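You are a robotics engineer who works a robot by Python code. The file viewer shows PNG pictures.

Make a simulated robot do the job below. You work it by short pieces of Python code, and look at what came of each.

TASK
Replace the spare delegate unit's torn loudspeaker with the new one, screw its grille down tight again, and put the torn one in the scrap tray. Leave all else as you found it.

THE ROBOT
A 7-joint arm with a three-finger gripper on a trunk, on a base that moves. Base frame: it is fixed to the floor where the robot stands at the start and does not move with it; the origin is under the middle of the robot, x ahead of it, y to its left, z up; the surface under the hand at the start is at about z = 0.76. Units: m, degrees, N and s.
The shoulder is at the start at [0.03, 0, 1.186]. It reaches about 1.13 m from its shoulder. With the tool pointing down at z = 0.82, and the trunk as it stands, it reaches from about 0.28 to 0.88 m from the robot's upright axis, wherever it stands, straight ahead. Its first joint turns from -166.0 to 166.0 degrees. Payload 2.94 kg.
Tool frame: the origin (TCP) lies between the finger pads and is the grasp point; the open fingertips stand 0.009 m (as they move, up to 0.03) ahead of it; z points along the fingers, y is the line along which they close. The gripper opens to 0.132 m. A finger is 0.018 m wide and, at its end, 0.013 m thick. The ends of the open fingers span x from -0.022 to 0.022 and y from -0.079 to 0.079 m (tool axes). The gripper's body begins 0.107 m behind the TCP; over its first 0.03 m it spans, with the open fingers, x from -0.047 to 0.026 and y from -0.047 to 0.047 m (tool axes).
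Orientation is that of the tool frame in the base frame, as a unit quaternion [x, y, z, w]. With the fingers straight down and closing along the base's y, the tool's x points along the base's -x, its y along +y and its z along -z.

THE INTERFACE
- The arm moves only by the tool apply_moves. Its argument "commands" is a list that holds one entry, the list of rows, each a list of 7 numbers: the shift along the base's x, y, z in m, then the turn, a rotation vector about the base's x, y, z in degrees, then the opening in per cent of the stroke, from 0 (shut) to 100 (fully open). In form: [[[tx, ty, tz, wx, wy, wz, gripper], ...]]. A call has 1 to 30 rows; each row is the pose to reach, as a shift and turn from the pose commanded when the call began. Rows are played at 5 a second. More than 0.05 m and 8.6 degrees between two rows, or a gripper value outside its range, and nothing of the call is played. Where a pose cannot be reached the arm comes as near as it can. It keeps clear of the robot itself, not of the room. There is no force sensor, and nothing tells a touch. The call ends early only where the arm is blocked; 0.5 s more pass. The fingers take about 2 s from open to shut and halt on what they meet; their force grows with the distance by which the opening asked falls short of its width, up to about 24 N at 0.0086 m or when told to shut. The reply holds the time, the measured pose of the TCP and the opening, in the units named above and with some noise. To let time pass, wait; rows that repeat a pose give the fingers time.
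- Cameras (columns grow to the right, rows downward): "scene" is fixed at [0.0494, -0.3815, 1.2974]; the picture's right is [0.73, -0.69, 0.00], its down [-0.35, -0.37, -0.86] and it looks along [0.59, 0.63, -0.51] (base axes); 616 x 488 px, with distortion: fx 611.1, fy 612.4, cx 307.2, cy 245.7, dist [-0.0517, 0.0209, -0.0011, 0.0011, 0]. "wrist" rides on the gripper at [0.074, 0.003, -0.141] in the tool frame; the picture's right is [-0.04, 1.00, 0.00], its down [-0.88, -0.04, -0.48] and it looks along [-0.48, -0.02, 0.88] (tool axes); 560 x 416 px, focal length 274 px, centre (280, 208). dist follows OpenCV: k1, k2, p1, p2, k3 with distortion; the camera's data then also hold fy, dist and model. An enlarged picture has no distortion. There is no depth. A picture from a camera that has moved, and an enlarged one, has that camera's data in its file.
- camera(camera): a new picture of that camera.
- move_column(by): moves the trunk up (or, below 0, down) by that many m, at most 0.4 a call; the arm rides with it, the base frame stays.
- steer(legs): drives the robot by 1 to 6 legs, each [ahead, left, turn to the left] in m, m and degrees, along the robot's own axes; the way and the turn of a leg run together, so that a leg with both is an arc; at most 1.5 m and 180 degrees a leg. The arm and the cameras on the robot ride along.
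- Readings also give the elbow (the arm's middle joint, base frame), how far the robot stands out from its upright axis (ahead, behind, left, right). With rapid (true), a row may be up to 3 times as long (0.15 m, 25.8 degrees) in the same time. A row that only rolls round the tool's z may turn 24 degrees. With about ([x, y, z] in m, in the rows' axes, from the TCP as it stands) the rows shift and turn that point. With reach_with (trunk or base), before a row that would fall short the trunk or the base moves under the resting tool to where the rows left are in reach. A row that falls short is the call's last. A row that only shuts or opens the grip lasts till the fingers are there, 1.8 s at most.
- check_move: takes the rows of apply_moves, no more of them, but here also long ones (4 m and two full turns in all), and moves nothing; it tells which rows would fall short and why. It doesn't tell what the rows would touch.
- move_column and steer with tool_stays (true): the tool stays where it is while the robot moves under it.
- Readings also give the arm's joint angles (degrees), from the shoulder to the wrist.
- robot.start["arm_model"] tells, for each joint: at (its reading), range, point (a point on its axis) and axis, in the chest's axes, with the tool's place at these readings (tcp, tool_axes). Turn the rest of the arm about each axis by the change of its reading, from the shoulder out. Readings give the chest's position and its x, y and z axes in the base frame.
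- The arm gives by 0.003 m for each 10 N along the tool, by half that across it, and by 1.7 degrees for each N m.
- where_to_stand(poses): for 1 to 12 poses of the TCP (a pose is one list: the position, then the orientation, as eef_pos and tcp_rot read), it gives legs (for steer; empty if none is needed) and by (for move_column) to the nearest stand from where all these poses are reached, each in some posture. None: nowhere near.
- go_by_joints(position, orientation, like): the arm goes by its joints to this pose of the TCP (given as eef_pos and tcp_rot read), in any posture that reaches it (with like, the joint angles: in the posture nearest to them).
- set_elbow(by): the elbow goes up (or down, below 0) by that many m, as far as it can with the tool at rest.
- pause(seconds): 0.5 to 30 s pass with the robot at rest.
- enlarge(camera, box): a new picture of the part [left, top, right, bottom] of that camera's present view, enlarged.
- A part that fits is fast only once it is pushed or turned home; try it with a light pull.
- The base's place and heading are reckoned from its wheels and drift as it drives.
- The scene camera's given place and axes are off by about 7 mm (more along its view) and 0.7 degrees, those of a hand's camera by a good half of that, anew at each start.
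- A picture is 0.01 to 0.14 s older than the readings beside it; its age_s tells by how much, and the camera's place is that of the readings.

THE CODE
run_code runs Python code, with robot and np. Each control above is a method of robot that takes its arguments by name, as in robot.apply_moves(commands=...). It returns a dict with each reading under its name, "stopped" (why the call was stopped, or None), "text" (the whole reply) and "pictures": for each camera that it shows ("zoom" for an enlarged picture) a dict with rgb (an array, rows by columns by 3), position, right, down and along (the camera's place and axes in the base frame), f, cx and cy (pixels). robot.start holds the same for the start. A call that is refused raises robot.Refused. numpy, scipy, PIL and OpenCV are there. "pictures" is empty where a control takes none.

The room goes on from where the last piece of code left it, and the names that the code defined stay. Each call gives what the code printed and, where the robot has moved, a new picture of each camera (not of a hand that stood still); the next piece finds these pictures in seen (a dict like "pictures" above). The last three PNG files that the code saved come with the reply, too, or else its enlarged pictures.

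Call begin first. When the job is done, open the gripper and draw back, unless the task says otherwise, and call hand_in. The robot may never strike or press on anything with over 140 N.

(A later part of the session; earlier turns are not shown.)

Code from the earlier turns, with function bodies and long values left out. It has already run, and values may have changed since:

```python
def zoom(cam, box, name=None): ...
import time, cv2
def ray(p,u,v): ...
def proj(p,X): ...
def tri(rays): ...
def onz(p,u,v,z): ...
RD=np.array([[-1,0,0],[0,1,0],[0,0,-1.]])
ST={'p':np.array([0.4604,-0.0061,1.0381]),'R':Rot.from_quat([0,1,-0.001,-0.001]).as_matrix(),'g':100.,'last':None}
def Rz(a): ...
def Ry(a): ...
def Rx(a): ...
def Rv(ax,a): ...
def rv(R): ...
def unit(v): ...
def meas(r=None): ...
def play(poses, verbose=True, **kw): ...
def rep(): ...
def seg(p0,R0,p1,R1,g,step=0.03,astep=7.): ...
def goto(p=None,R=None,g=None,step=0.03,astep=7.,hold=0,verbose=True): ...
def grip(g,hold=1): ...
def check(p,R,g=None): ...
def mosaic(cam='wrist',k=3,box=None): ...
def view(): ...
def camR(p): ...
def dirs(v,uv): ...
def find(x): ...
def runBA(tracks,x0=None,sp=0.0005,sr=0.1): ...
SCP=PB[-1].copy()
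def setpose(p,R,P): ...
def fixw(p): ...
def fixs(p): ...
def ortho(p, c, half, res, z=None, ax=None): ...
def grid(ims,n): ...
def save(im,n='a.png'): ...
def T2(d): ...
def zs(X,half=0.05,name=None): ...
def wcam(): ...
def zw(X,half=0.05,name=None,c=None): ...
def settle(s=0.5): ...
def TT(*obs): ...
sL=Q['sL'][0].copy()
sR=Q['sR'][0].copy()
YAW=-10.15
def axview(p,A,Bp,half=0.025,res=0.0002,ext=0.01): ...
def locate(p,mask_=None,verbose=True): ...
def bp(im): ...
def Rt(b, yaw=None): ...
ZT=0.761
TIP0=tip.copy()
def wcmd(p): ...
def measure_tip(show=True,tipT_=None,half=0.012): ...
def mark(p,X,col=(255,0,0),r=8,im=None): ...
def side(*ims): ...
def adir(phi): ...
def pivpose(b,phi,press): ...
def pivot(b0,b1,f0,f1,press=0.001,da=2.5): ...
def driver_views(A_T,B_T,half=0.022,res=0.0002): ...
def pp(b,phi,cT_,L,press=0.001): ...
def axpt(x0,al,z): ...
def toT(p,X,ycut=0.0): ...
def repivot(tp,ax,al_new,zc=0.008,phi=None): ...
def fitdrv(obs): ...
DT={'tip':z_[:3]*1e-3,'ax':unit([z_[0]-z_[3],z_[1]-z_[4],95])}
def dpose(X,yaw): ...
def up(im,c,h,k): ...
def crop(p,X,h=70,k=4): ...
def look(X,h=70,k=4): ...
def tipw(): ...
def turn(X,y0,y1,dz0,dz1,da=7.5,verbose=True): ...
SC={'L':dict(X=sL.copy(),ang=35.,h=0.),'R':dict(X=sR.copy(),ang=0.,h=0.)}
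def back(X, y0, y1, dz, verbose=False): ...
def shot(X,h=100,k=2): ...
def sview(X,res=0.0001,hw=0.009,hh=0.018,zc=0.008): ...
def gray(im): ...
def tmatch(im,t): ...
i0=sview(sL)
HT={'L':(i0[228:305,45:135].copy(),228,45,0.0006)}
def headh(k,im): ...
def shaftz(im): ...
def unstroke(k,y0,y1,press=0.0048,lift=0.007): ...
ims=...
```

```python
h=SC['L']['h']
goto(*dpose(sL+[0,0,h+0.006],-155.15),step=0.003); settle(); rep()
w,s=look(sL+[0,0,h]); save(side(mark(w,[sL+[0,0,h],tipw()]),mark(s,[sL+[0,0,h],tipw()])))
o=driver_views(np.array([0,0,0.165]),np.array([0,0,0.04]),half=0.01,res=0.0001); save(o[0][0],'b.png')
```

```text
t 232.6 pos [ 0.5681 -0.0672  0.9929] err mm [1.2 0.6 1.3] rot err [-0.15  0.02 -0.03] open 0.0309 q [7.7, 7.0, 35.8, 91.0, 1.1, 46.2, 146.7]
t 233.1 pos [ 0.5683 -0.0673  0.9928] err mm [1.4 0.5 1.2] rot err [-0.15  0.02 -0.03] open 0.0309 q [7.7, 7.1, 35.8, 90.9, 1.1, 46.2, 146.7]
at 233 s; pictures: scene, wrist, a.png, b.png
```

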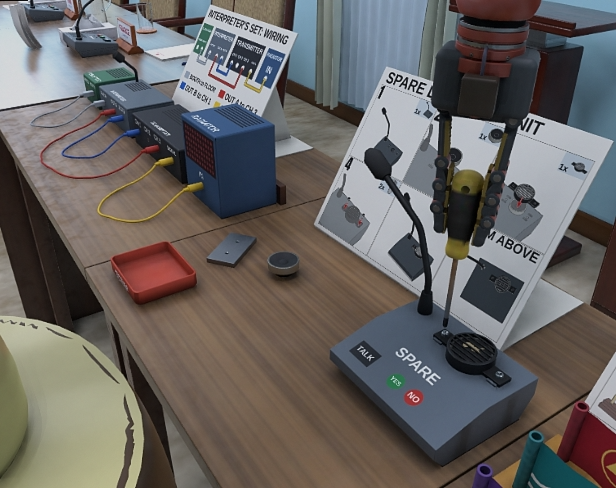

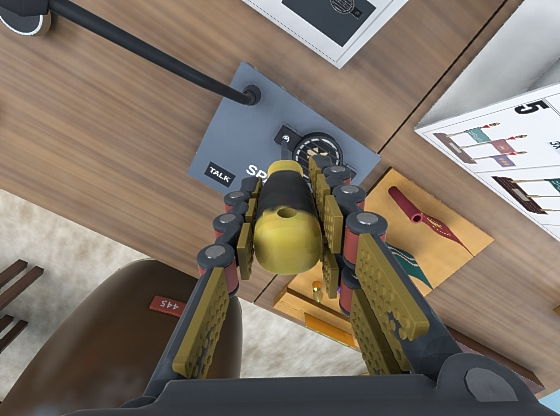

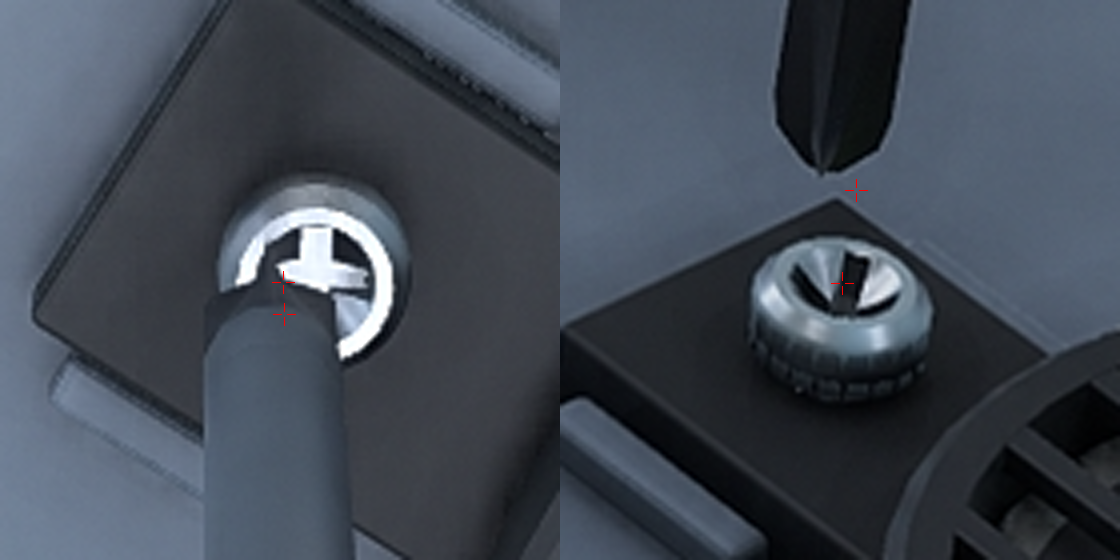

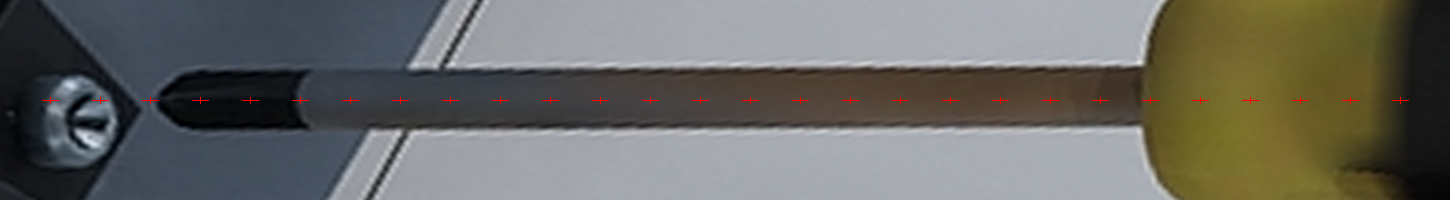

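```python
from scipy.ndimage import map_coordinates
def wzoom(X):
    w0=wcmd({'f':274.3,'cx':280.,'cy':208.}); return wcmd(zw(X,0.005,c=w0))
def tipview(p,res=0.00005,half=0.008):
    # rectified on the tool plane through the tip; image right = tool +y, down = tool -x
    c=ST['p']+ST['R']@np.array([0,0,DT['tip'][2]])
    return ortho(p,c,half,res,ax=(ST['R'][:,1],-ST['R'][:,0]))
def headview(p,X,res=0.00005,half=0.008):
    yx=unit(ST['R'][:,1]*[1,1,0]); dn=np.cross([0,0,-1.],yx)
    return ortho(p,X,half,res,ax=(yx,dn)),yx,dn
Xh=sL+[0,0,h]
goto(*dpose(Xh+[-0.018,0.004,0.010],-155.15),step=0.01); settle()
p=wzoom(tipw()); a=tipview(p); b,_,_=headview(wzoom(Xh),Xh)
goto(*dpose(Xh+[0,0,0.008],-155.15),step=0.01); settle()
p=wzoom(Xh); c=tipview(p); d,_,_=headview(p,Xh)
save(cv2.resize(np.hstack([a,b,c,d]),None,fx=1.25,fy=1.25))
TA,HB,TC,HD=a,b,c,d
```

```text
t 234.0 pos [ 0.5498 -0.0652  0.9969] err mm [ 0.9 -1.4  1.3] rot err [-0.15  0.02 -0.03] open 0.0309 q [7.6, 4.5, 36.3, 93.6, 1.1, 45.6, 146.7]
t 235.3 pos [ 0.5674 -0.0686  0.9954] err mm [ 0.5 -0.8  1.8] rot err [-0.18  0.13  0.11] open 0.0309 q [7.7, 7.0, 35.6, 91.0, 1.1, 46.4, 146.6]
at 236 s; pictures: scene, wrist, a.png
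```

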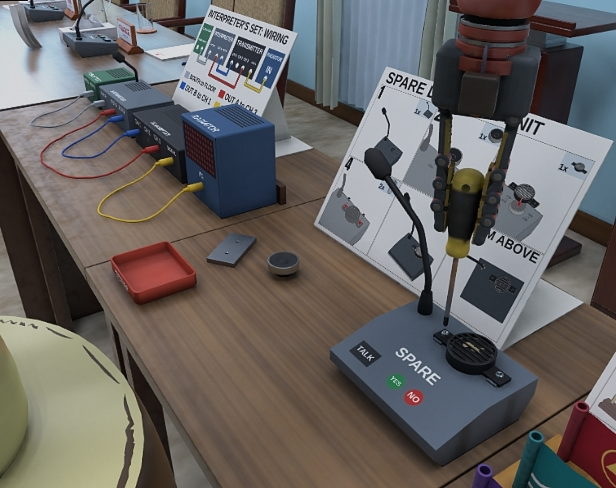

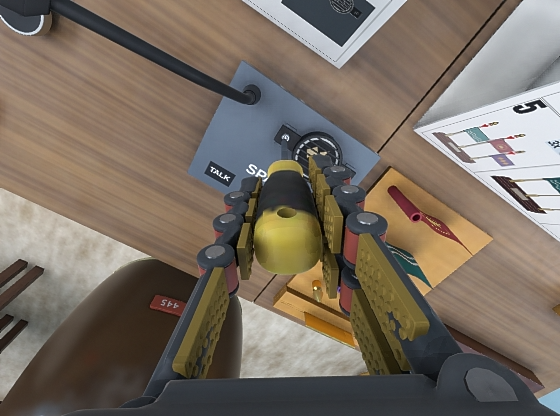

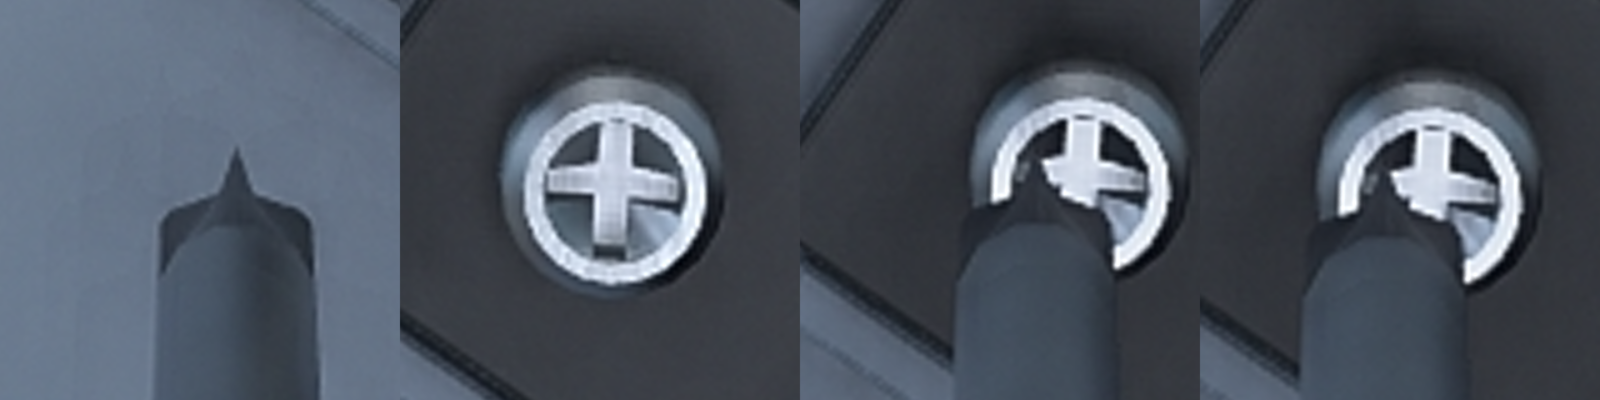

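```python
from scipy.signal import fftconvolve
def find_ring(im,occl=True):
    g=cv2.GaussianBlur(np.log(gray(im)+20),(0,0),2); gx=cv2.Sobel(g,cv2.CV_32F,1,0); gy=cv2.Sobel(g,cv2.CV_32F,0,1)
    sat=lambda a: np.tanh(a/0.15)
    mag=np.hypot(gx,gy)+1e-6; k=sat(mag)/mag; gx*=k; gy*=k
    yy,xx=np.mgrid[-80:81,-80:81]; r=np.hypot(xx,yy)+1e-6
    w=np.exp(-(r-56)**2/8)*0.8-np.exp(-(r-73.5)**2/8)
    if occl: w=w*(yy<0.35*r)
    sc=cv2.filter2D(gx,-1,(w*xx/r).astype(np.float32))+cv2.filter2D(gy,-1,(w*yy/r).astype(np.float32)); sc/=np.abs(w).sum()
    sc[:70]=-1; sc[-70:]=-1; sc[:,:70]=-1; sc[:,-70:]=-1
    v,u=np.unravel_index(np.argmax(sc),sc.shape); return u+.5,v+.5,sc[v,u]
# tip silhouette model (px of 0.05 mm relative to the tip point)
sil=(np.array([[157,330],[159,222],[168,210],[216,197],[237,148],[257,197],[305,210],[315,222],[318,330]])-[237,197])/1.25
def find_tip(im):
    g=cv2.GaussianBlur(np.log(gray(im)+20),(0,0),1.5); gx=cv2.Sobel(g,cv2.CV_32F,1,0); gy=cv2.Sobel(g,cv2.CV_32F,0,1)
    kx=np.zeros((221,221),np.float32); ky=kx.copy(); sx=kx.copy()
    for i,(a,b) in enumerate(zip(sil[:-1],sil[1:])):
        n=unit([b[1]-a[1],-(b[0]-a[0])]); Ls=np.linalg.norm(b-a)
        for t in np.arange(0,Ls,1.):
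            q=np.round(a+(b-a)*t/Ls+110).astype(int)
            if i in (0,7) and q[1]>150: sx[q[1],q[0]]+=1
            else: kx[q[1],q[0]]+=n[0]; ky[q[1],q[0]]+=n[1]
    mag=np.hypot(gx,gy)+1e-6; k=np.tanh(mag/0.12)/mag; gx*=k; gy*=k
    sc=cv2.filter2D(gx,-1,kx)+cv2.filter2D(gy,-1,ky)+cv2.filter2D(np.abs(gx),-1,sx); sc/=(np.hypot(kx,ky).sum()+sx.sum())
    sc[:60]=-1; sc[-60:]=-1; sc[:,:60]=-1; sc[:,-60:]=-1
    v,u=np.unravel_index(np.argmax(sc),sc.shape); return u+.5,v+.5,sc[v,u]
print(find_tip(TA),find_tip(TC),find_ring(HB),find_ring(HD))
def sense(Xh,show=None):
    """apparent screw-top position and tip (tool frame) from one wrist zoom"""
    p=wzoom(Xh); a=tipview(p); b,yx,dn=headview(p,Xh)
    u,v,q1=find_tip(a); t=np.array([-(v-160)*5e-5,(u-160)*5e-5,DT['tip'][2]])
    u2,v2,q2=find_ring(b); X=Xh+yx*(u2-160)*5e-5+dn*(v2-160)*5e-5
    if show is not None:
        a=a.copy(); b=b.copy(); cv2.polylines(a,[np.int32(sil+[u,v])],False,(255,0,0),1); cv2.circle(b,(int(u2),int(v2)),74,(255,0,0),1); show.append(np.vstack([a,b]))
    return X,t,q1,q2
def align(Xh,yaw,hov=0.007,show=None,tol=0.0004,n=3):
    aim=Xh.copy()
    for i in range(n):
        X,t,q1,q2=sense(Xh,show)
        if q1>0.4 and np.linalg.norm(t-DT['tip'])<0.003: DT['tip']=t
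        d=(X-tipw())*[1,1,0]; print('  align d',(d*1e3).round(2)[:2],'tip',(t*1e3).round(2)[:2],'q %.2f %.2f'%(q1,q2))
        if q2<0.25: return None
        aim=X
        if np.linalg.norm(d)<tol: break
        goto(*dpose(aim+[0,0,hov],yaw),hold=1,verbose=False)
    return aim
sh=[]; aim=align(Xh,-155.15,show=sh); print(aim-Xh); save(np.hstack(sh))
```

```text
(np.float64(189.5), np.float64(157.5), np.float32(0.9833365)) (np.float64(190.5), np.float64(157.5), np.float32(0.7923061)) (np.float64(171.5), np.float64(153.5), np.float32(0.85310924)) (np.float64(184.5), np.float64(158.5), np.float32(0.82940125))
  align d [-0.64 -2.23] tip [0.12 1.48] q 0.80 0.83
  align d [0.14 0.17] tip [0.08 1.48] q 0.86 0.64
[ 0.0007 -0.0009  0.    ]
at 236 s; pictures: scene, wrist, a.png
```

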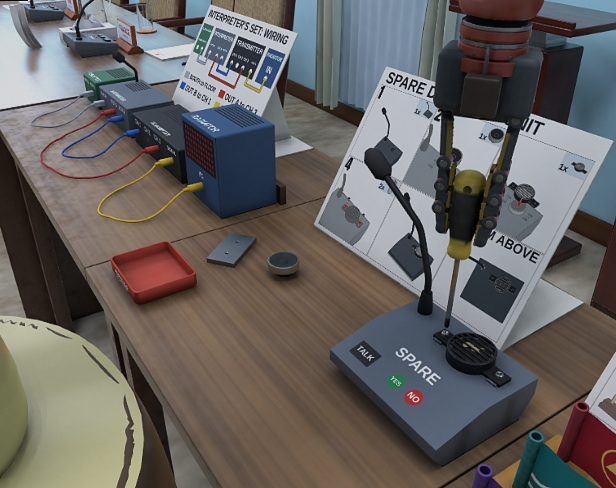

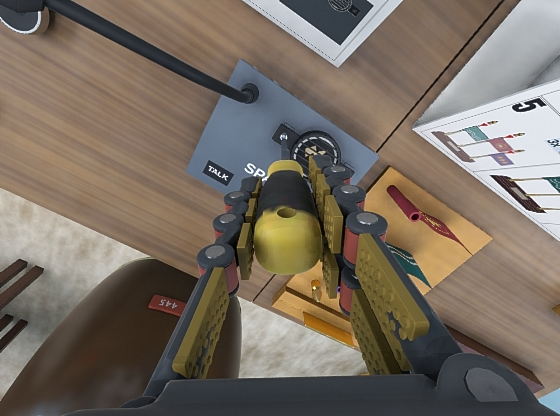

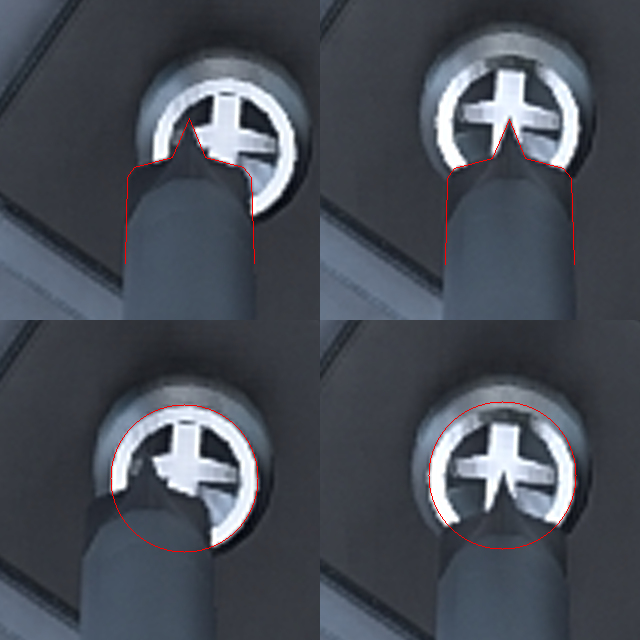

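```python
def turn2(X0,X1,y0,y1,dz0,dz1,da=7.5,verbose=False):
    n=int(np.ceil(abs(y1-y0)/da)); P=[]
    for k in range(1,n+1):
        f=min(1,abs(y1-y0)*k/n/120); P.append(dpose(X0+(X1-X0)*f+[0,0,dz0+(dz1-dz0)*k/n],y0+(y1-y0)*k/n)+(ST['g'],))
    return play(P,verbose)
def stroke(k,y0,y1,press=0.0048,lift=0.007,show=None,pitch=0.0007):
    S=SC[k]; X=S['X']; h=S['h']; H=np.array([0,0,h])
    off=S.setdefault('off',{}).get(round(y0),np.zeros(3))
    if abs(S['yaw']-y0)>0.1: back(X+off,S['yaw'],y0,h+0.007)
    S['yaw']=y0
    aim=align(X+H,y0,show=show)
    if aim is None: print('no head'); return False,[sview(X)]
    aim=aim-H; S['off'][round(y0)]=aim-X
    goto(*dpose(aim+[0,0,h+0.001],y0),step=0.003,verbose=False)
    goto(*dpose(aim+[0,0,h-press],y0),step=0.002,hold=2,verbose=False); ia=sview(X,zc=0.008); zs_=shaftz(ia)-h
    if zs_>-0.0015:
        print('not seated',zs_); goto(*dpose(aim+[0,0,h+lift],y0),step=0.003,hold=1,verbose=False); return False,[ia]
    dh=(y1-y0)/360*pitch
    turn2(aim,X,y0,y1,h-press,h-press+dh); ib=sview(X); er=(meas()[0]-ST['p'])*1e3
    goto(*dpose(X+[0,0,h+dh+lift],y1),step=0.003,hold=1,verbose=False); ic=sview(X); S['yaw']=y1; S['ang']+=y1-y0
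    hh,lat,mx=headh(k,ic); print(k,'ang',S['ang'],'seat %.1f'%(zs_*1e3),'end seat %.1f'%((shaftz(ib)-h-dh)*1e3),'err',er.round(1),'head %.2f lat %.2f q %.2f'%(hh*1e3,lat*1e3,mx))
    ok=abs(hh-h-dh)<0.00025 and mx>0.7 and abs(lat)<0.00025
    S['h']=hh if mx>0.7 else h+dh
    return ok,[ia,ib,ic]
ims=[]
for i in range(4):
    ok,im=stroke('L',-155.15,114.85); ims+=[im[0],im[-1]]
    if not ok: break
save(np.hstack(ims))
```

```text
align d [0.14 0.17] tip [0.08 1.48] q 0.86 0.64
L ang 845.0 seat -3.5 end seat -3.3 err [-0.4 -0.5  4. ] head 1.80 lat 0.00 q 0.97
  align d [-1.75 -0.75] tip [1.28 1.32] q 0.73 0.84
  align d [1.26 0.86] tip [1.18 1.32] q 0.81 0.64
  align d [-0.48  0.33] tip [1.08 1.32] q 0.73 0.67
L ang 1115.0 seat -3.5 end seat -3.3 err [0.  0.2 2.2] head 2.40 lat 0.00 q 0.95
  align d [-2.17 -2.11] tip [2.58 1.32] q 0.71 0.70
  align d [-0.05  0.58] tip [2.58 1.32] q 0.85 0.65
  align d [-0.07  0.52] tip [2.58 1.32] q 0.79 0.63
L ang 1385.0 seat -3.7 end seat -3.3 err [ 0.6 -0.3  4.4] head 3.00 lat 0.00 q 0.94
  align d [-0.62 -1.28] tip [3.78 1.32] q 0.73 0.73
  align d [0.52 0.3 ] tip [3.88 1.28] q 0.83 0.65
  align d [0.64 0.41] tip [3.88 1.28] q 0.85 0.64
L ang 1655.0 seat -3.7 end seat -3.4 err [ 0.9 -1.   2.4] head 3.30 lat -0.40 q 0.90
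at 297 s; pictures: scene, wrist, a.png
```

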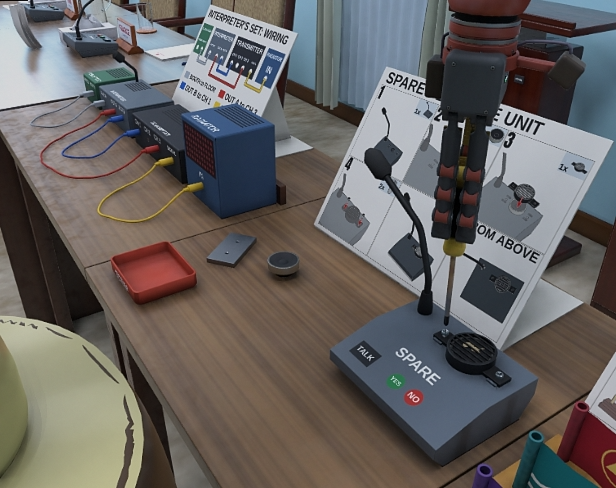

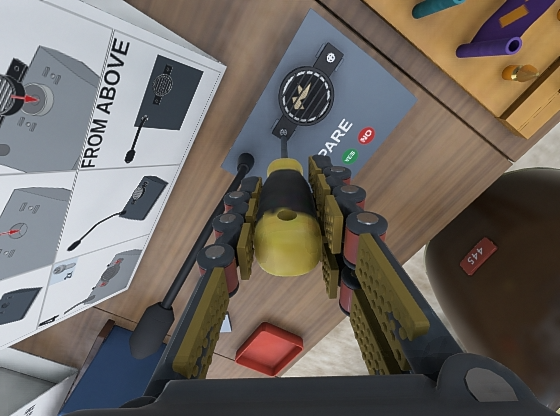

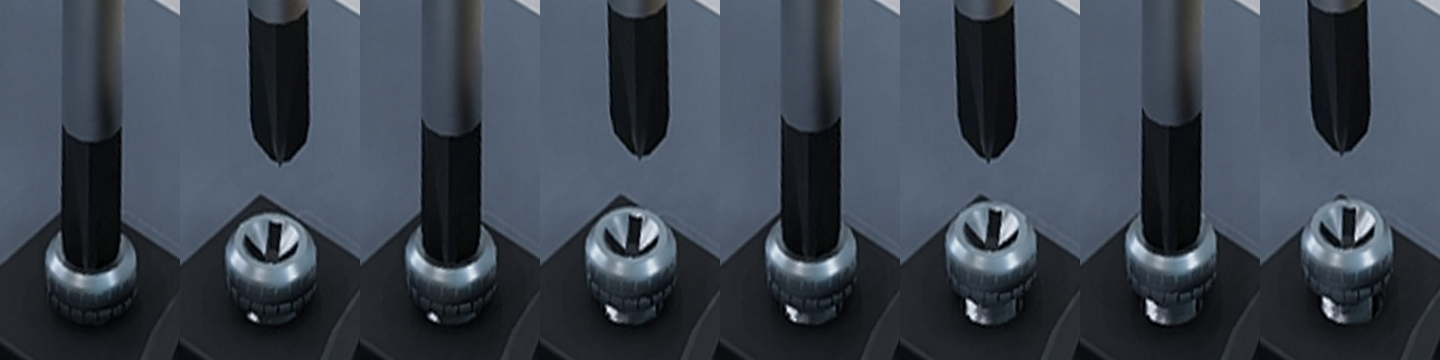

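```python
DT['bias']=np.array([0.0016,0,0]); DT['grip']=np.array([-0.0005,-0.0001,0.0])
def upd_ax(): DT['ax']=unit(DT['tip']-np.array([0.0011,0,0])-DT['grip'])
def turn2(X0,X1,y0,y1,dz0,dz1,da=7.5,verbose=False):
    n=int(np.ceil(abs(y1-y0)/da)); P=[]
    for k in range(1,n+1):
        f=min(1,abs(y1-y0)*k/n/90); y=y0+(y1-y0)*k/n
        P.append(dpose(X0+(X1+Rz(y)@RD@DT['bias']-X0)*f+[0,0,dz0+(dz1-dz0)*k/n],y)+(ST['g'],))
    return play(P,verbose)
upd_ax()
ok,im=stroke('L',-155.15,114.85,pitch=0.0,press=0.0042); save(np.hstack(im))
```

```text
align d [-2.47  0.34] tip [4.47 1.08] q 0.73 0.79
  align d [ 1.54 -0.23] tip [4.42 1.08] q 0.75 0.61
  align d [ 0.12 -0.38] tip [4.38 1.13] q 0.75 0.70
L ang 1925.0 seat -3.3 end seat -3.1 err [-0.1 -0.5  3.2] head 3.20 lat -0.40 q 0.89
at 314 s; pictures: scene, wrist, a.png
```

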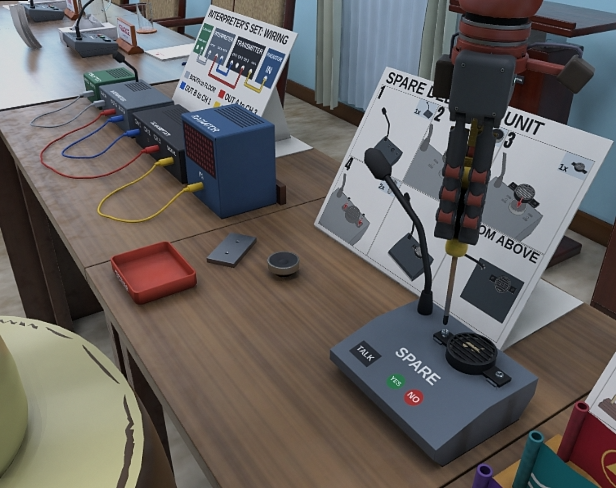

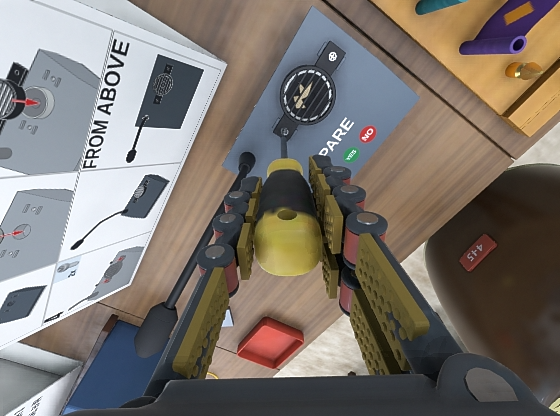

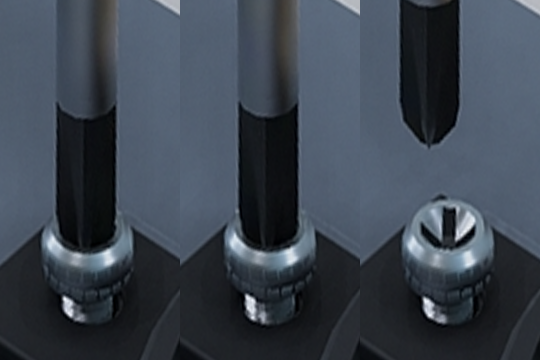

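```python
goto(*dpose(sL+[0,0,0.03],114.85),verbose=False)
back(sL,114.85,-100.15,0.03)
goto(*dpose(sR+[0,0,0.03],-100.15)); settle()
TIGHT_R=sview(sR)
goto(*dpose(sR+[0,0,0.007],-100.15),step=0.01,hold=1)
SC['R']['yaw']=-100.15
HT['R']=(TIGHT_R[228:305,45:135].copy(),228,45,0.0)
sh=[]
ok,im=stroke('R',-100.15,114.85,pitch=0.0008,press=0.0055,show=sh); save(np.hstack([TIGHT_R]+im)); save(np.hstack(sh),'b.png')
```

```text
t 319.9 pos [ 0.5501 -0.1541  1.0152] err mm [-1.2 -0.4  0.8] rot err [-0.33 -0.08  0.01] open 0.0309 q [15.9, 8.6, 29.6, 93.9, -1.9, 47.9, 85.6]
t 321.4 pos [ 0.5501 -0.1528  0.9928] err mm [-1.2  0.9  1.4] rot err [-0.33 -0.08  0.01] open 0.0309 q [15.8, 9.8, 30.8, 94.0, -2.0, 45.3, 85.7]
  align d [1.66 0.59] tip [3.68 0.78] q 0.70 0.64
  align d [-0.05 -0.3 ] tip [3.78 0.82] q 0.87 0.76
R ang 215.0 seat -3.6 end seat -3.8 err [1.2 1.  3.7] head 0.40 lat -0.10 q 0.70
at 331 s; pictures: scene, wrist, a.png, b.png
```

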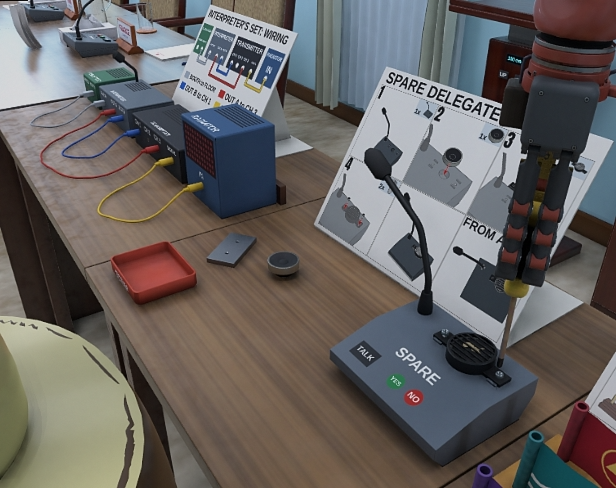

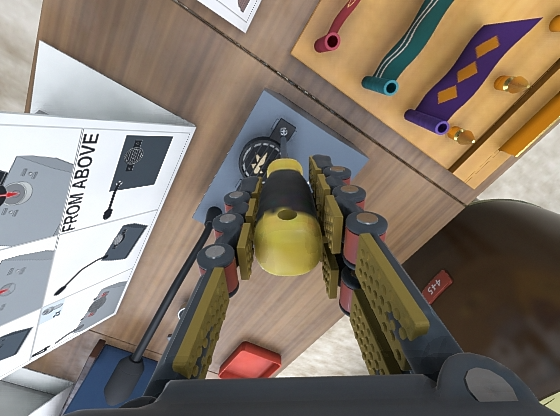

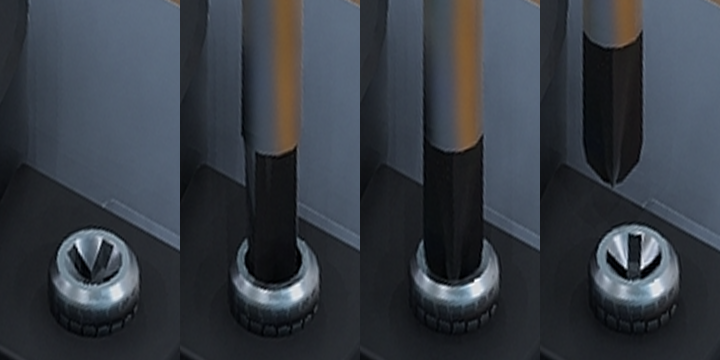

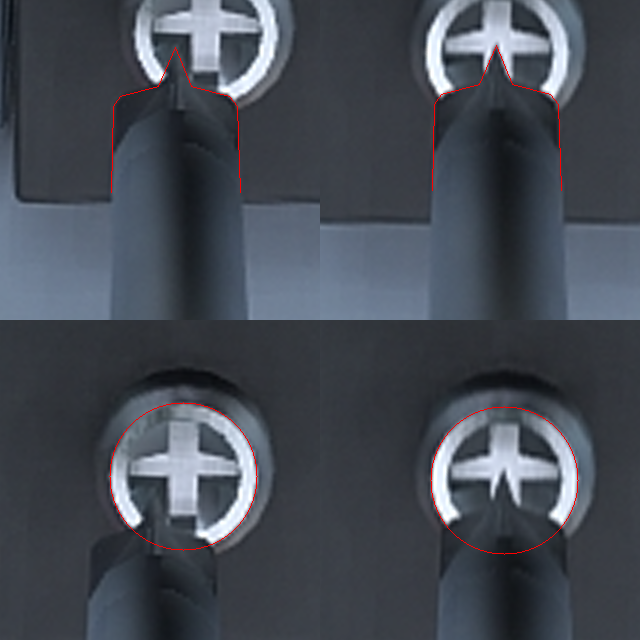

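```python
HT['R']=(im[2][224:301,48:138].copy(),224,48,0.00048); SC['R']['h']=0.00048
ims=[]
for i in range(6):
    ok,im=stroke('R',-155.15,114.85,pitch=0.0008,press=0.005); ims+=[im[-1]]; upd_ax()
    if not ok: break
save(np.hstack(ims))
```

```text
align d [ 1.13 -1.54] tip [3.62 0.68] q 0.61 0.68
  align d [ 0.76 -0.69] tip [3.78 0.68] q 0.81 0.64
  align d [-0.21  0.45] tip [3.72 0.73] q 0.93 0.67
R ang 485.0 seat -3.7 end seat -3.8 err [-0.6 -0.1  3. ] head 1.08 lat 0.00 q 0.98
  align d [-0.26  1.86] tip [3.58 0.62] q 0.79 0.57
  align d [ 0.03 -1.25] tip [3.68 0.57] q 0.85 0.73
  align d [-0.17 -0.46] tip [3.68 0.57] q 0.88 0.72
R ang 755.0 seat -3.8 end seat -3.8 err [-1.  -1.   3.1] head 1.68 lat 0.00 q 0.98
  align d [-0.04  0.2 ] tip [3.58 0.57] q 0.81 0.60
R ang 1025.0 seat -3.8 end seat -3.7 err [0.6 0.4 2.5] head 2.28 lat 0.00 q 0.97
  align d [0.6 0. ] tip [3.42 0.33] q 0.85 0.61
  align d [0.31 0.04] tip [3.42 0.33] q 0.80 0.62
R ang 1295.0 seat -3.7 end seat -3.8 err [-2.8 -1.   3. ] head 2.88 lat 0.00 q 0.96
  align d [-0.22 -0.49] tip [3.42 0.18] q 0.86 0.71
  align d [ 0.37 -0.44] tip [3.42 0.18] q 0.85 0.63
  align d [-0.28  0.48] tip [3.38 0.18] q 0.92 0.66
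R ang 1565.0 seat -3.8 end seat -3.9 err [0.3 0.2 3.3] head 3.28 lat 0.00 q 0.95
  align d [0.77 0.25] tip [3.12 0.12] q 0.86 0.54
  align d [ 0.5  -0.37] tip [3.12 0.08] q 0.87 0.61
  align d [-1.11  0.37] tip [3.03 0.12] q 0.90 0.72
R ang 1835.0 seat -4.0 end seat -4.5 err [-1.5 -0.7  1.9] head 3.18 lat -0.50 q 0.93
at 431 s; pictures: scene, wrist, a.png
```

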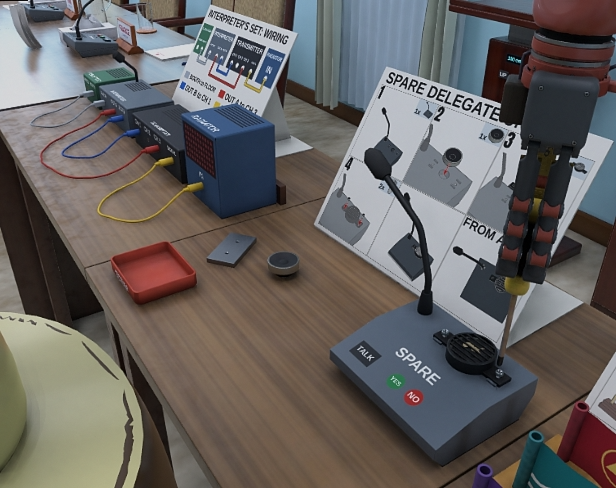

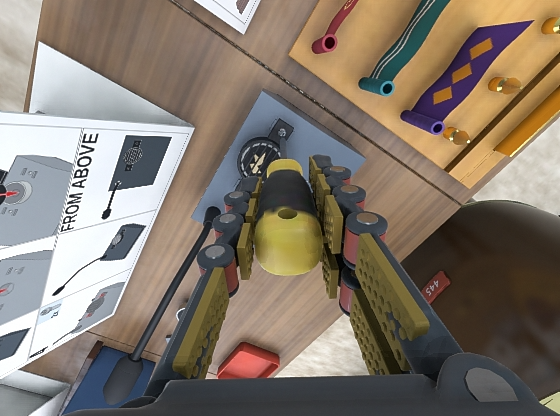

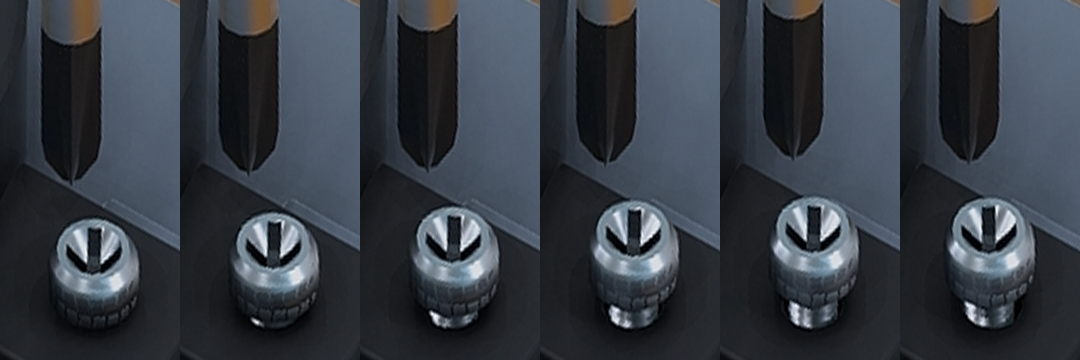

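```python
goto(*dpose(sR+[0,0,0.04],114.85),verbose=False)
goto([0.45,-0.03,1.02],Rt(0),step=0.025)
Tt=np.array([TIP0[0],TIP0[1],ZT])
cD=np.array([-0.0005,0,-0.003]); LD=0.162
def laydown_path():
    P=[]
    for phi in np.linspace(16,77.5,26):
        b=max(0,16.6-(phi-16)*0.5); P.append(pp(b,phi,cD,LD,0.0)+(ST['g'],))
    return P
P=laydown_path()
print(P[0][0],P[-1][0])
goto(P[0][0]+[0,0,0.03],P[0][1]); 
goto(P[0][0]+[0,0,0.004],step=0.01); grip(19,2)
rows=[list(map(float,p-ST['p']))+list(map(float,rv(R@ST['R'].T)))+[19.] for p,R,g in P]
print(robot.check_move(commands=[rows])['text'])
P=laydown_path(); play(P[:17]); settle()
a=zs([0.36,0.07,0.82],0.1,'a.png')
```

```text
t 434.6 pos [ 0.4487 -0.0287  1.0216] err mm [-1.3  1.3  1.6] rot err [ 0.19  0.47 -0.05] open 0.0309 q [4.2, -6.2, 32.4, 112.0, 0.2, 42.1, -86.6]
[0.3674 0.1167 0.9137] [0.352  0.0034 0.7931]
t 436.6 pos [0.3671 0.1184 0.9458] err mm [-0.3  1.7  2.1] rot err [0.21 0.28 0.08] open 0.0309 q [-7.0, -13.5, 45.9, 120.7, 37.2, 27.5, -108.6]
t 438.3 pos [0.3671 0.1172 0.9184] err mm [-0.3  0.5  0.7] rot err [0.12 0.21 0.07] open 0.0309 q [-7.0, -12.3, 50.4, 118.2, 41.1, 25.1, -113.0]
t 439.1 pos [0.3672 0.1165 0.918 ] err mm [-0.2 -0.2  0.3] rot err [-0.05  0.21  0.15] open 0.0309 q [-7.1, -12.2, 50.4, 118.2, 41.0, 25.0, -112.9]
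every row is in reach
t 442.9 pos [0.3539 0.0278 0.851 ] err mm [-1.5 -0.2  0.9] rot err [ 0.33  0.14 -0.13] open 0.0309 q [-4.5, 3.9, 42.8, 122.9, 2.4, 10.4, -80.0]
at 443 s; pictures: scene, wrist, a.png
```

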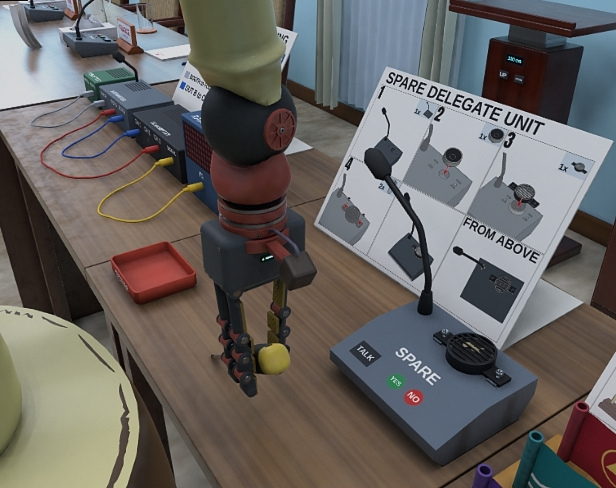

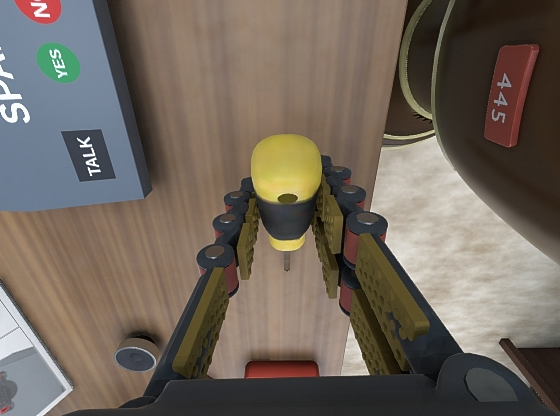

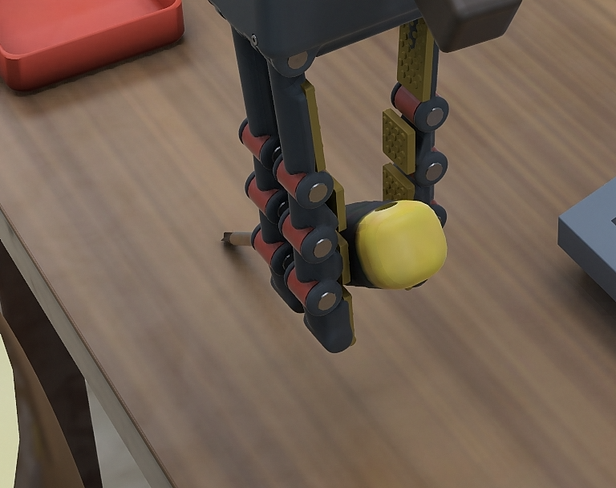

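```python
play(P[17:]); settle()
def gmm(mm): return mm/132.1*100
def wq(): 
    p=robot.camera(camera='wrist')['pictures']['wrist']['rgb']; return p[110:300,220:350]
def ease(w0,n=10,dw=0.15):
    ims=[wq()]
    for i in range(n):
        w_=w0+dw*i
        play([(ST['p'],ST['R'],gmm(w_))]*2,False); settle(1.0); ims.append(wq()); d=np.abs(gray(ims[-1])-gray(ims[0])).mean(); print(round(w_,2),ST['last']['opening'],d)
        if d>12: break
        play([(ST['p'],ST['R'],19)]*2,False)
    return ims
ims=ease(30.3); save(np.hstack(ims)); a=zs([0.36,0.04,0.79],0.07,'b.png')
```

```text
t 445.8 pos [0.3514 0.0022 0.795 ] err mm [-0.6 -1.2  1.9] rot err [ 0.26  0.23 -0.13] open 0.0309 q [-0.2, 10.0, 48.8, 117.7, 4.6, 3.5, -86.6]
30.3 0.0327 28.140244
at 448 s; pictures: scene, wrist, a.png, b.png
```

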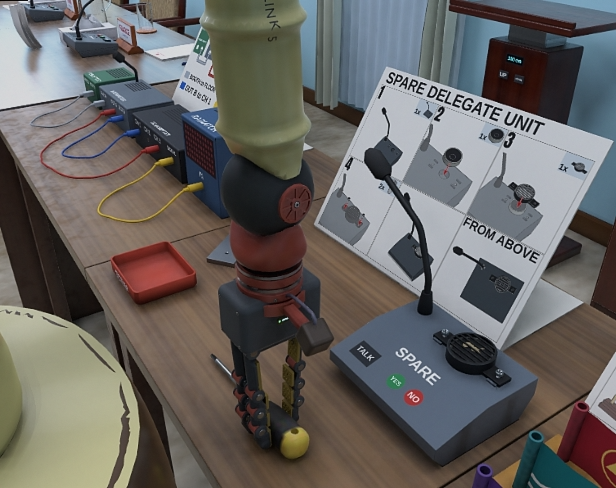

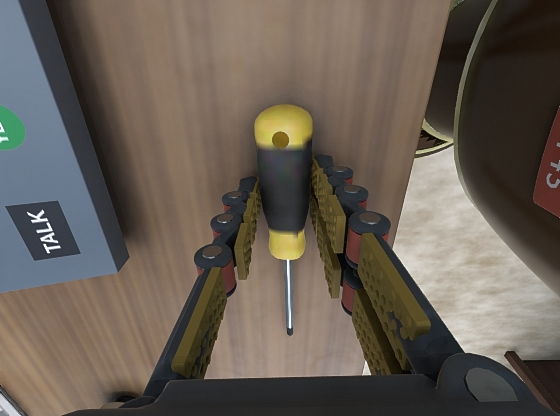

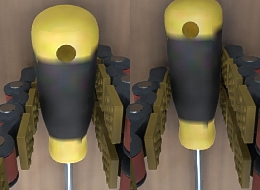

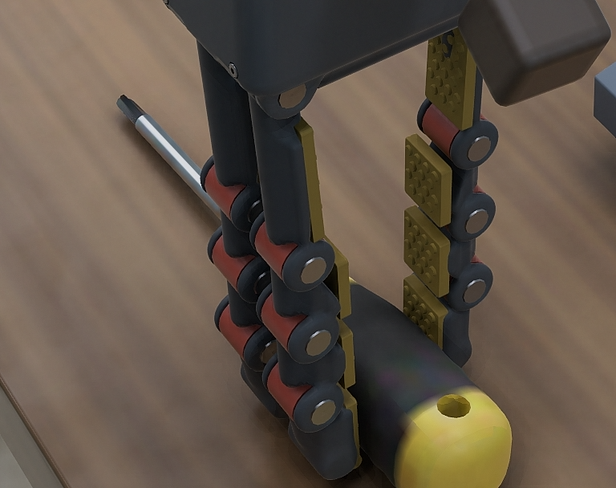

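```python
grip(42); goto(ST['p']+[0,0,0.05],step=0.015); goto([0.42,-0.03,0.93],Rt(0,YAW+90),g=62)
gc=(sL+sR)/2; RG=Rt(0,YAW+90)
goto([gc[0],gc[1],0.93],RG); goto([gc[0],gc[1],0.875],step=0.015); settle(); rep()
ux=Rz(YAW)@[1,0,0]; uy=Rz(YAW)@[0,1,0]
w=wcmd(zw(gc,0.05)); s=zs(gc,0.05)
def circ(c,r,n=48): return np.array([np.array(c)+r*(np.cos(t)*ux+np.sin(t)*uy) for t in np.linspace(0,2*np.pi,n,endpoint=False)])
def dots(p,X,im=None,col=(255,0,0)):
    im=p['rgb'].copy() if im is None else im
    for u,v in proj(p,X)-0.5: cv2.circle(im,(int(round(u)),int(round(v))),1,col,-1)
    return im
X=np.vstack([circ([gc[0],gc[1],0.8325],0.0285),circ([gc[0],gc[1],0.8165],0.0285)])
save(cv2.resize(side(dots(w,X),dots(s,X)),None,fx=1.4,fy=1.4))
GR0=(w,s)
```

```text
t 449.6 pos [0.3511 0.003  0.7943] err mm [-0.9 -0.4  1.2] rot err [ 0.11  0.4  -0.13] open 0.0557 q [-0.3, 10.7, 48.1, 117.9, 2.6, 3.6, -84.5]
t 450.9 pos [0.3497 0.0027 0.8447] err mm [-2.3 -0.7  1.6] rot err [ 0.01  0.16 -0.13] open 0.0557 q [-0.4, 4.2, 43.9, 122.6, 0.6, 9.4, -82.4]
t 452.1 pos [ 0.4192 -0.0314  0.9302] err mm [-0.8 -1.4  0.2] rot err [ 0.2   0.47 -0.08] open 0.0817 q [4.9, 1.5, 34.4, 118.0, 0.7, 26.3, -85.4]
t 454.5 pos [ 0.5584 -0.1108  0.9315] err mm [-0.4 -0.6  1.5] rot err [ 0.19  0.31 -0.08] open 0.0817 q [12.0, 17.5, 29.1, 97.1, 0.4, 36.5, -92.2]
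t 455.8 pos [ 0.5575 -0.1109  0.875 ] err mm [-1.3 -0.7  0. ] rot err [ 0.19  0.31 -0.08] open 0.0817 q [12.0, 22.0, 31.7, 95.4, 0.5, 31.0, -92.3]
t 456.3 pos [ 0.5578 -0.1109  0.8748] err mm [-1.  -0.7 -0.2] rot err [ 0.19  0.31 -0.08] open 0.0817 q [12.0, 22.1, 31.7, 95.4, 0.4, 31.0, -92.3]
at 456 s; pictures: scene, wrist, a.png
```

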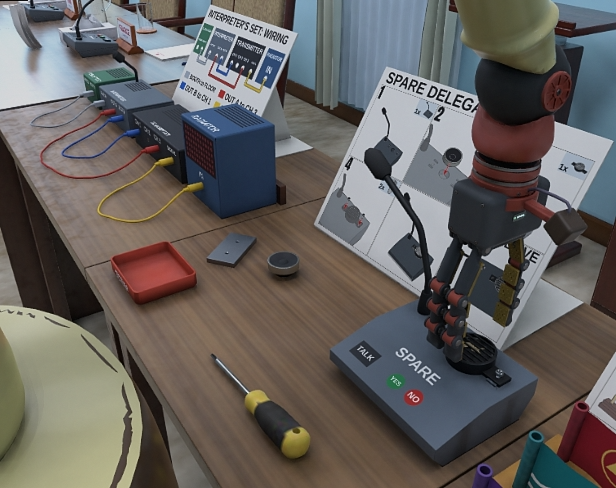

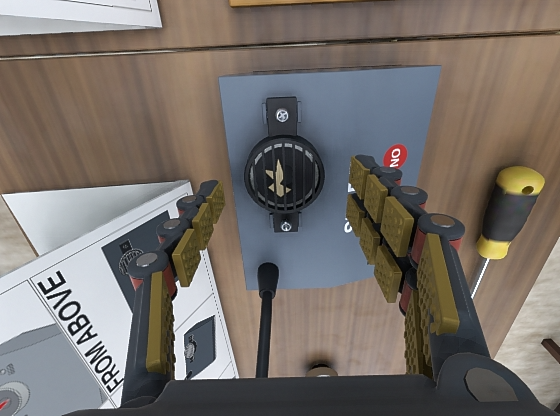

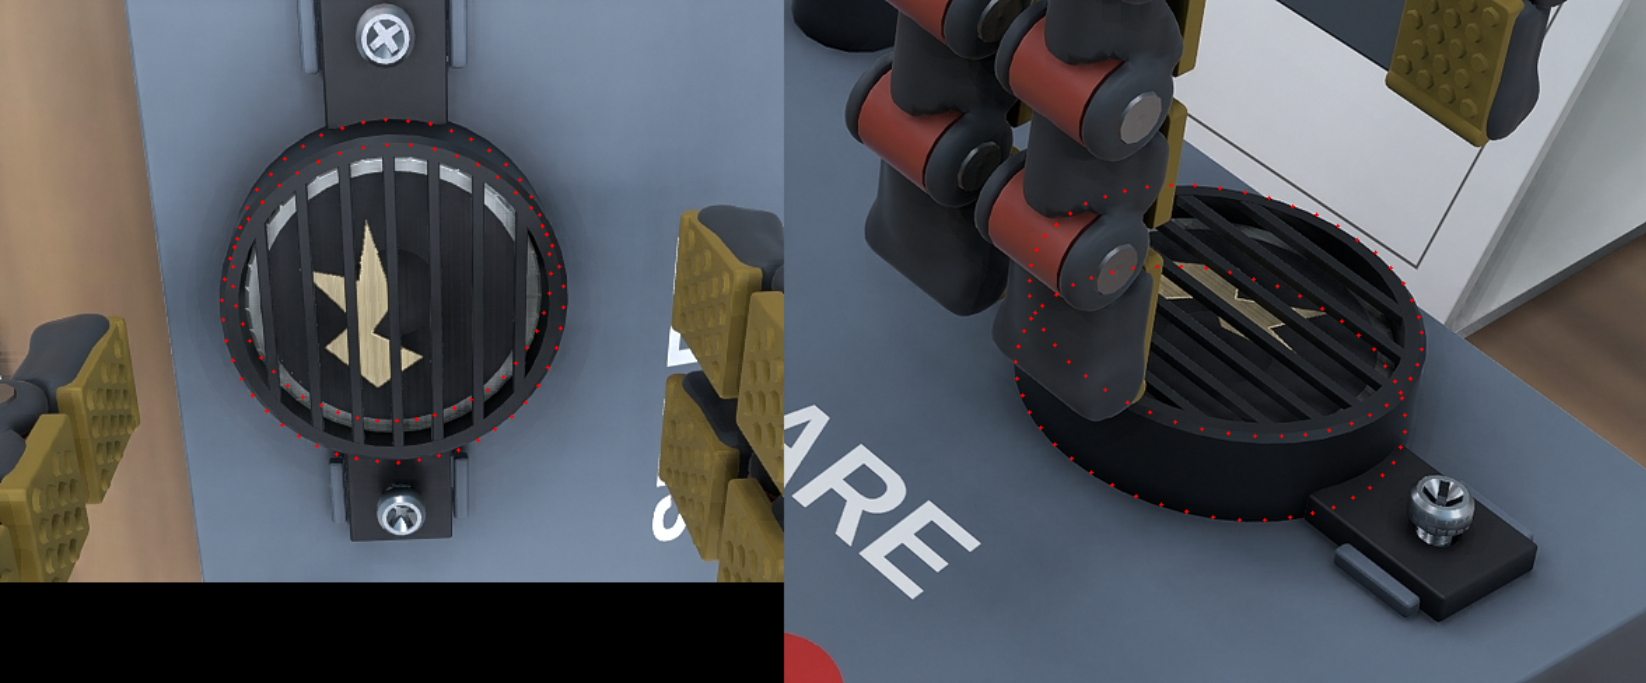

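```python
PGR=np.array([gc[0],gc[1],0.848])
goto(PGR+[0,0,0.006],step=0.008); goto(PGR,step=0.003); settle()
grip(gmm(62)); grip(gmm(51),2); settle(); rep()
wG0=wcmd(zw(gc,0.05)); sG0=zs(gc,0.05)
goto(PGR+[0,0,0.006],step=0.0015); settle(); rep()
wG1=wcmd(zw(gc+[0,0,0.006],0.05)); sG1=zs(gc,0.05)
save(np.vstack([side(wG0['rgb'],sG0['rgb']),side(wG1['rgb'],sG1['rgb'])]))
```

```text
t 457.5 pos [ 0.5576 -0.1093  0.8546] err mm [-1.2  0.9  0.6] rot err [ 0.19  0.31 -0.08] open 0.0817 q [12.0, 23.9, 32.6, 94.7, 0.5, 29.0, -92.3]
t 458.9 pos [ 0.5576 -0.1108  0.8482] err mm [-1.2 -0.6  0.2] rot err [ 0.19  0.31 -0.08] open 0.0817 q [12.0, 24.4, 32.8, 94.4, 0.5, 28.5, -92.3]
t 460.4 pos [ 0.5572 -0.1103  0.8483] err mm [-1.6 -0.1  0.3] rot err [0.01 0.16 0.01] open 0.0616 q [11.9, 24.2, 32.9, 94.5, 0.1, 28.3, -91.8]
t 461.4 pos [ 0.559  -0.1107  0.8497] err mm [ 0.2 -0.5  1.7] rot err [-0.09 -0.07  0.01] open 0.0569 q [11.9, 24.2, 32.9, 94.5, 0.0, 28.2, -91.7]
t 461.9 pos [ 0.559  -0.1107  0.8497] err mm [ 0.2 -0.5  1.7] rot err [-0.09 -0.07  0.01] open 0.0569 q [11.9, 24.1, 32.9, 94.6, 0.0, 28.2, -91.7]
t 463.3 pos [ 0.5584 -0.1101  0.8556] err mm [-0.4  0.1  1.6] rot err [0.01 0.16 0.08] open 0.0569 q [11.9, 23.6, 32.7, 94.9, 0.0, 28.8, -91.8]
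t 463.8 pos [ 0.5584 -0.1101  0.8557] err mm [-0.4  0.1  1.7] rot err [0.01 0.16 0.08] open 0.0569 q [11.9, 23.6, 32.7, 94.9, 0.0, 28.8, -91.8]
at 464 s; pictures: scene, wrist, a.png
```

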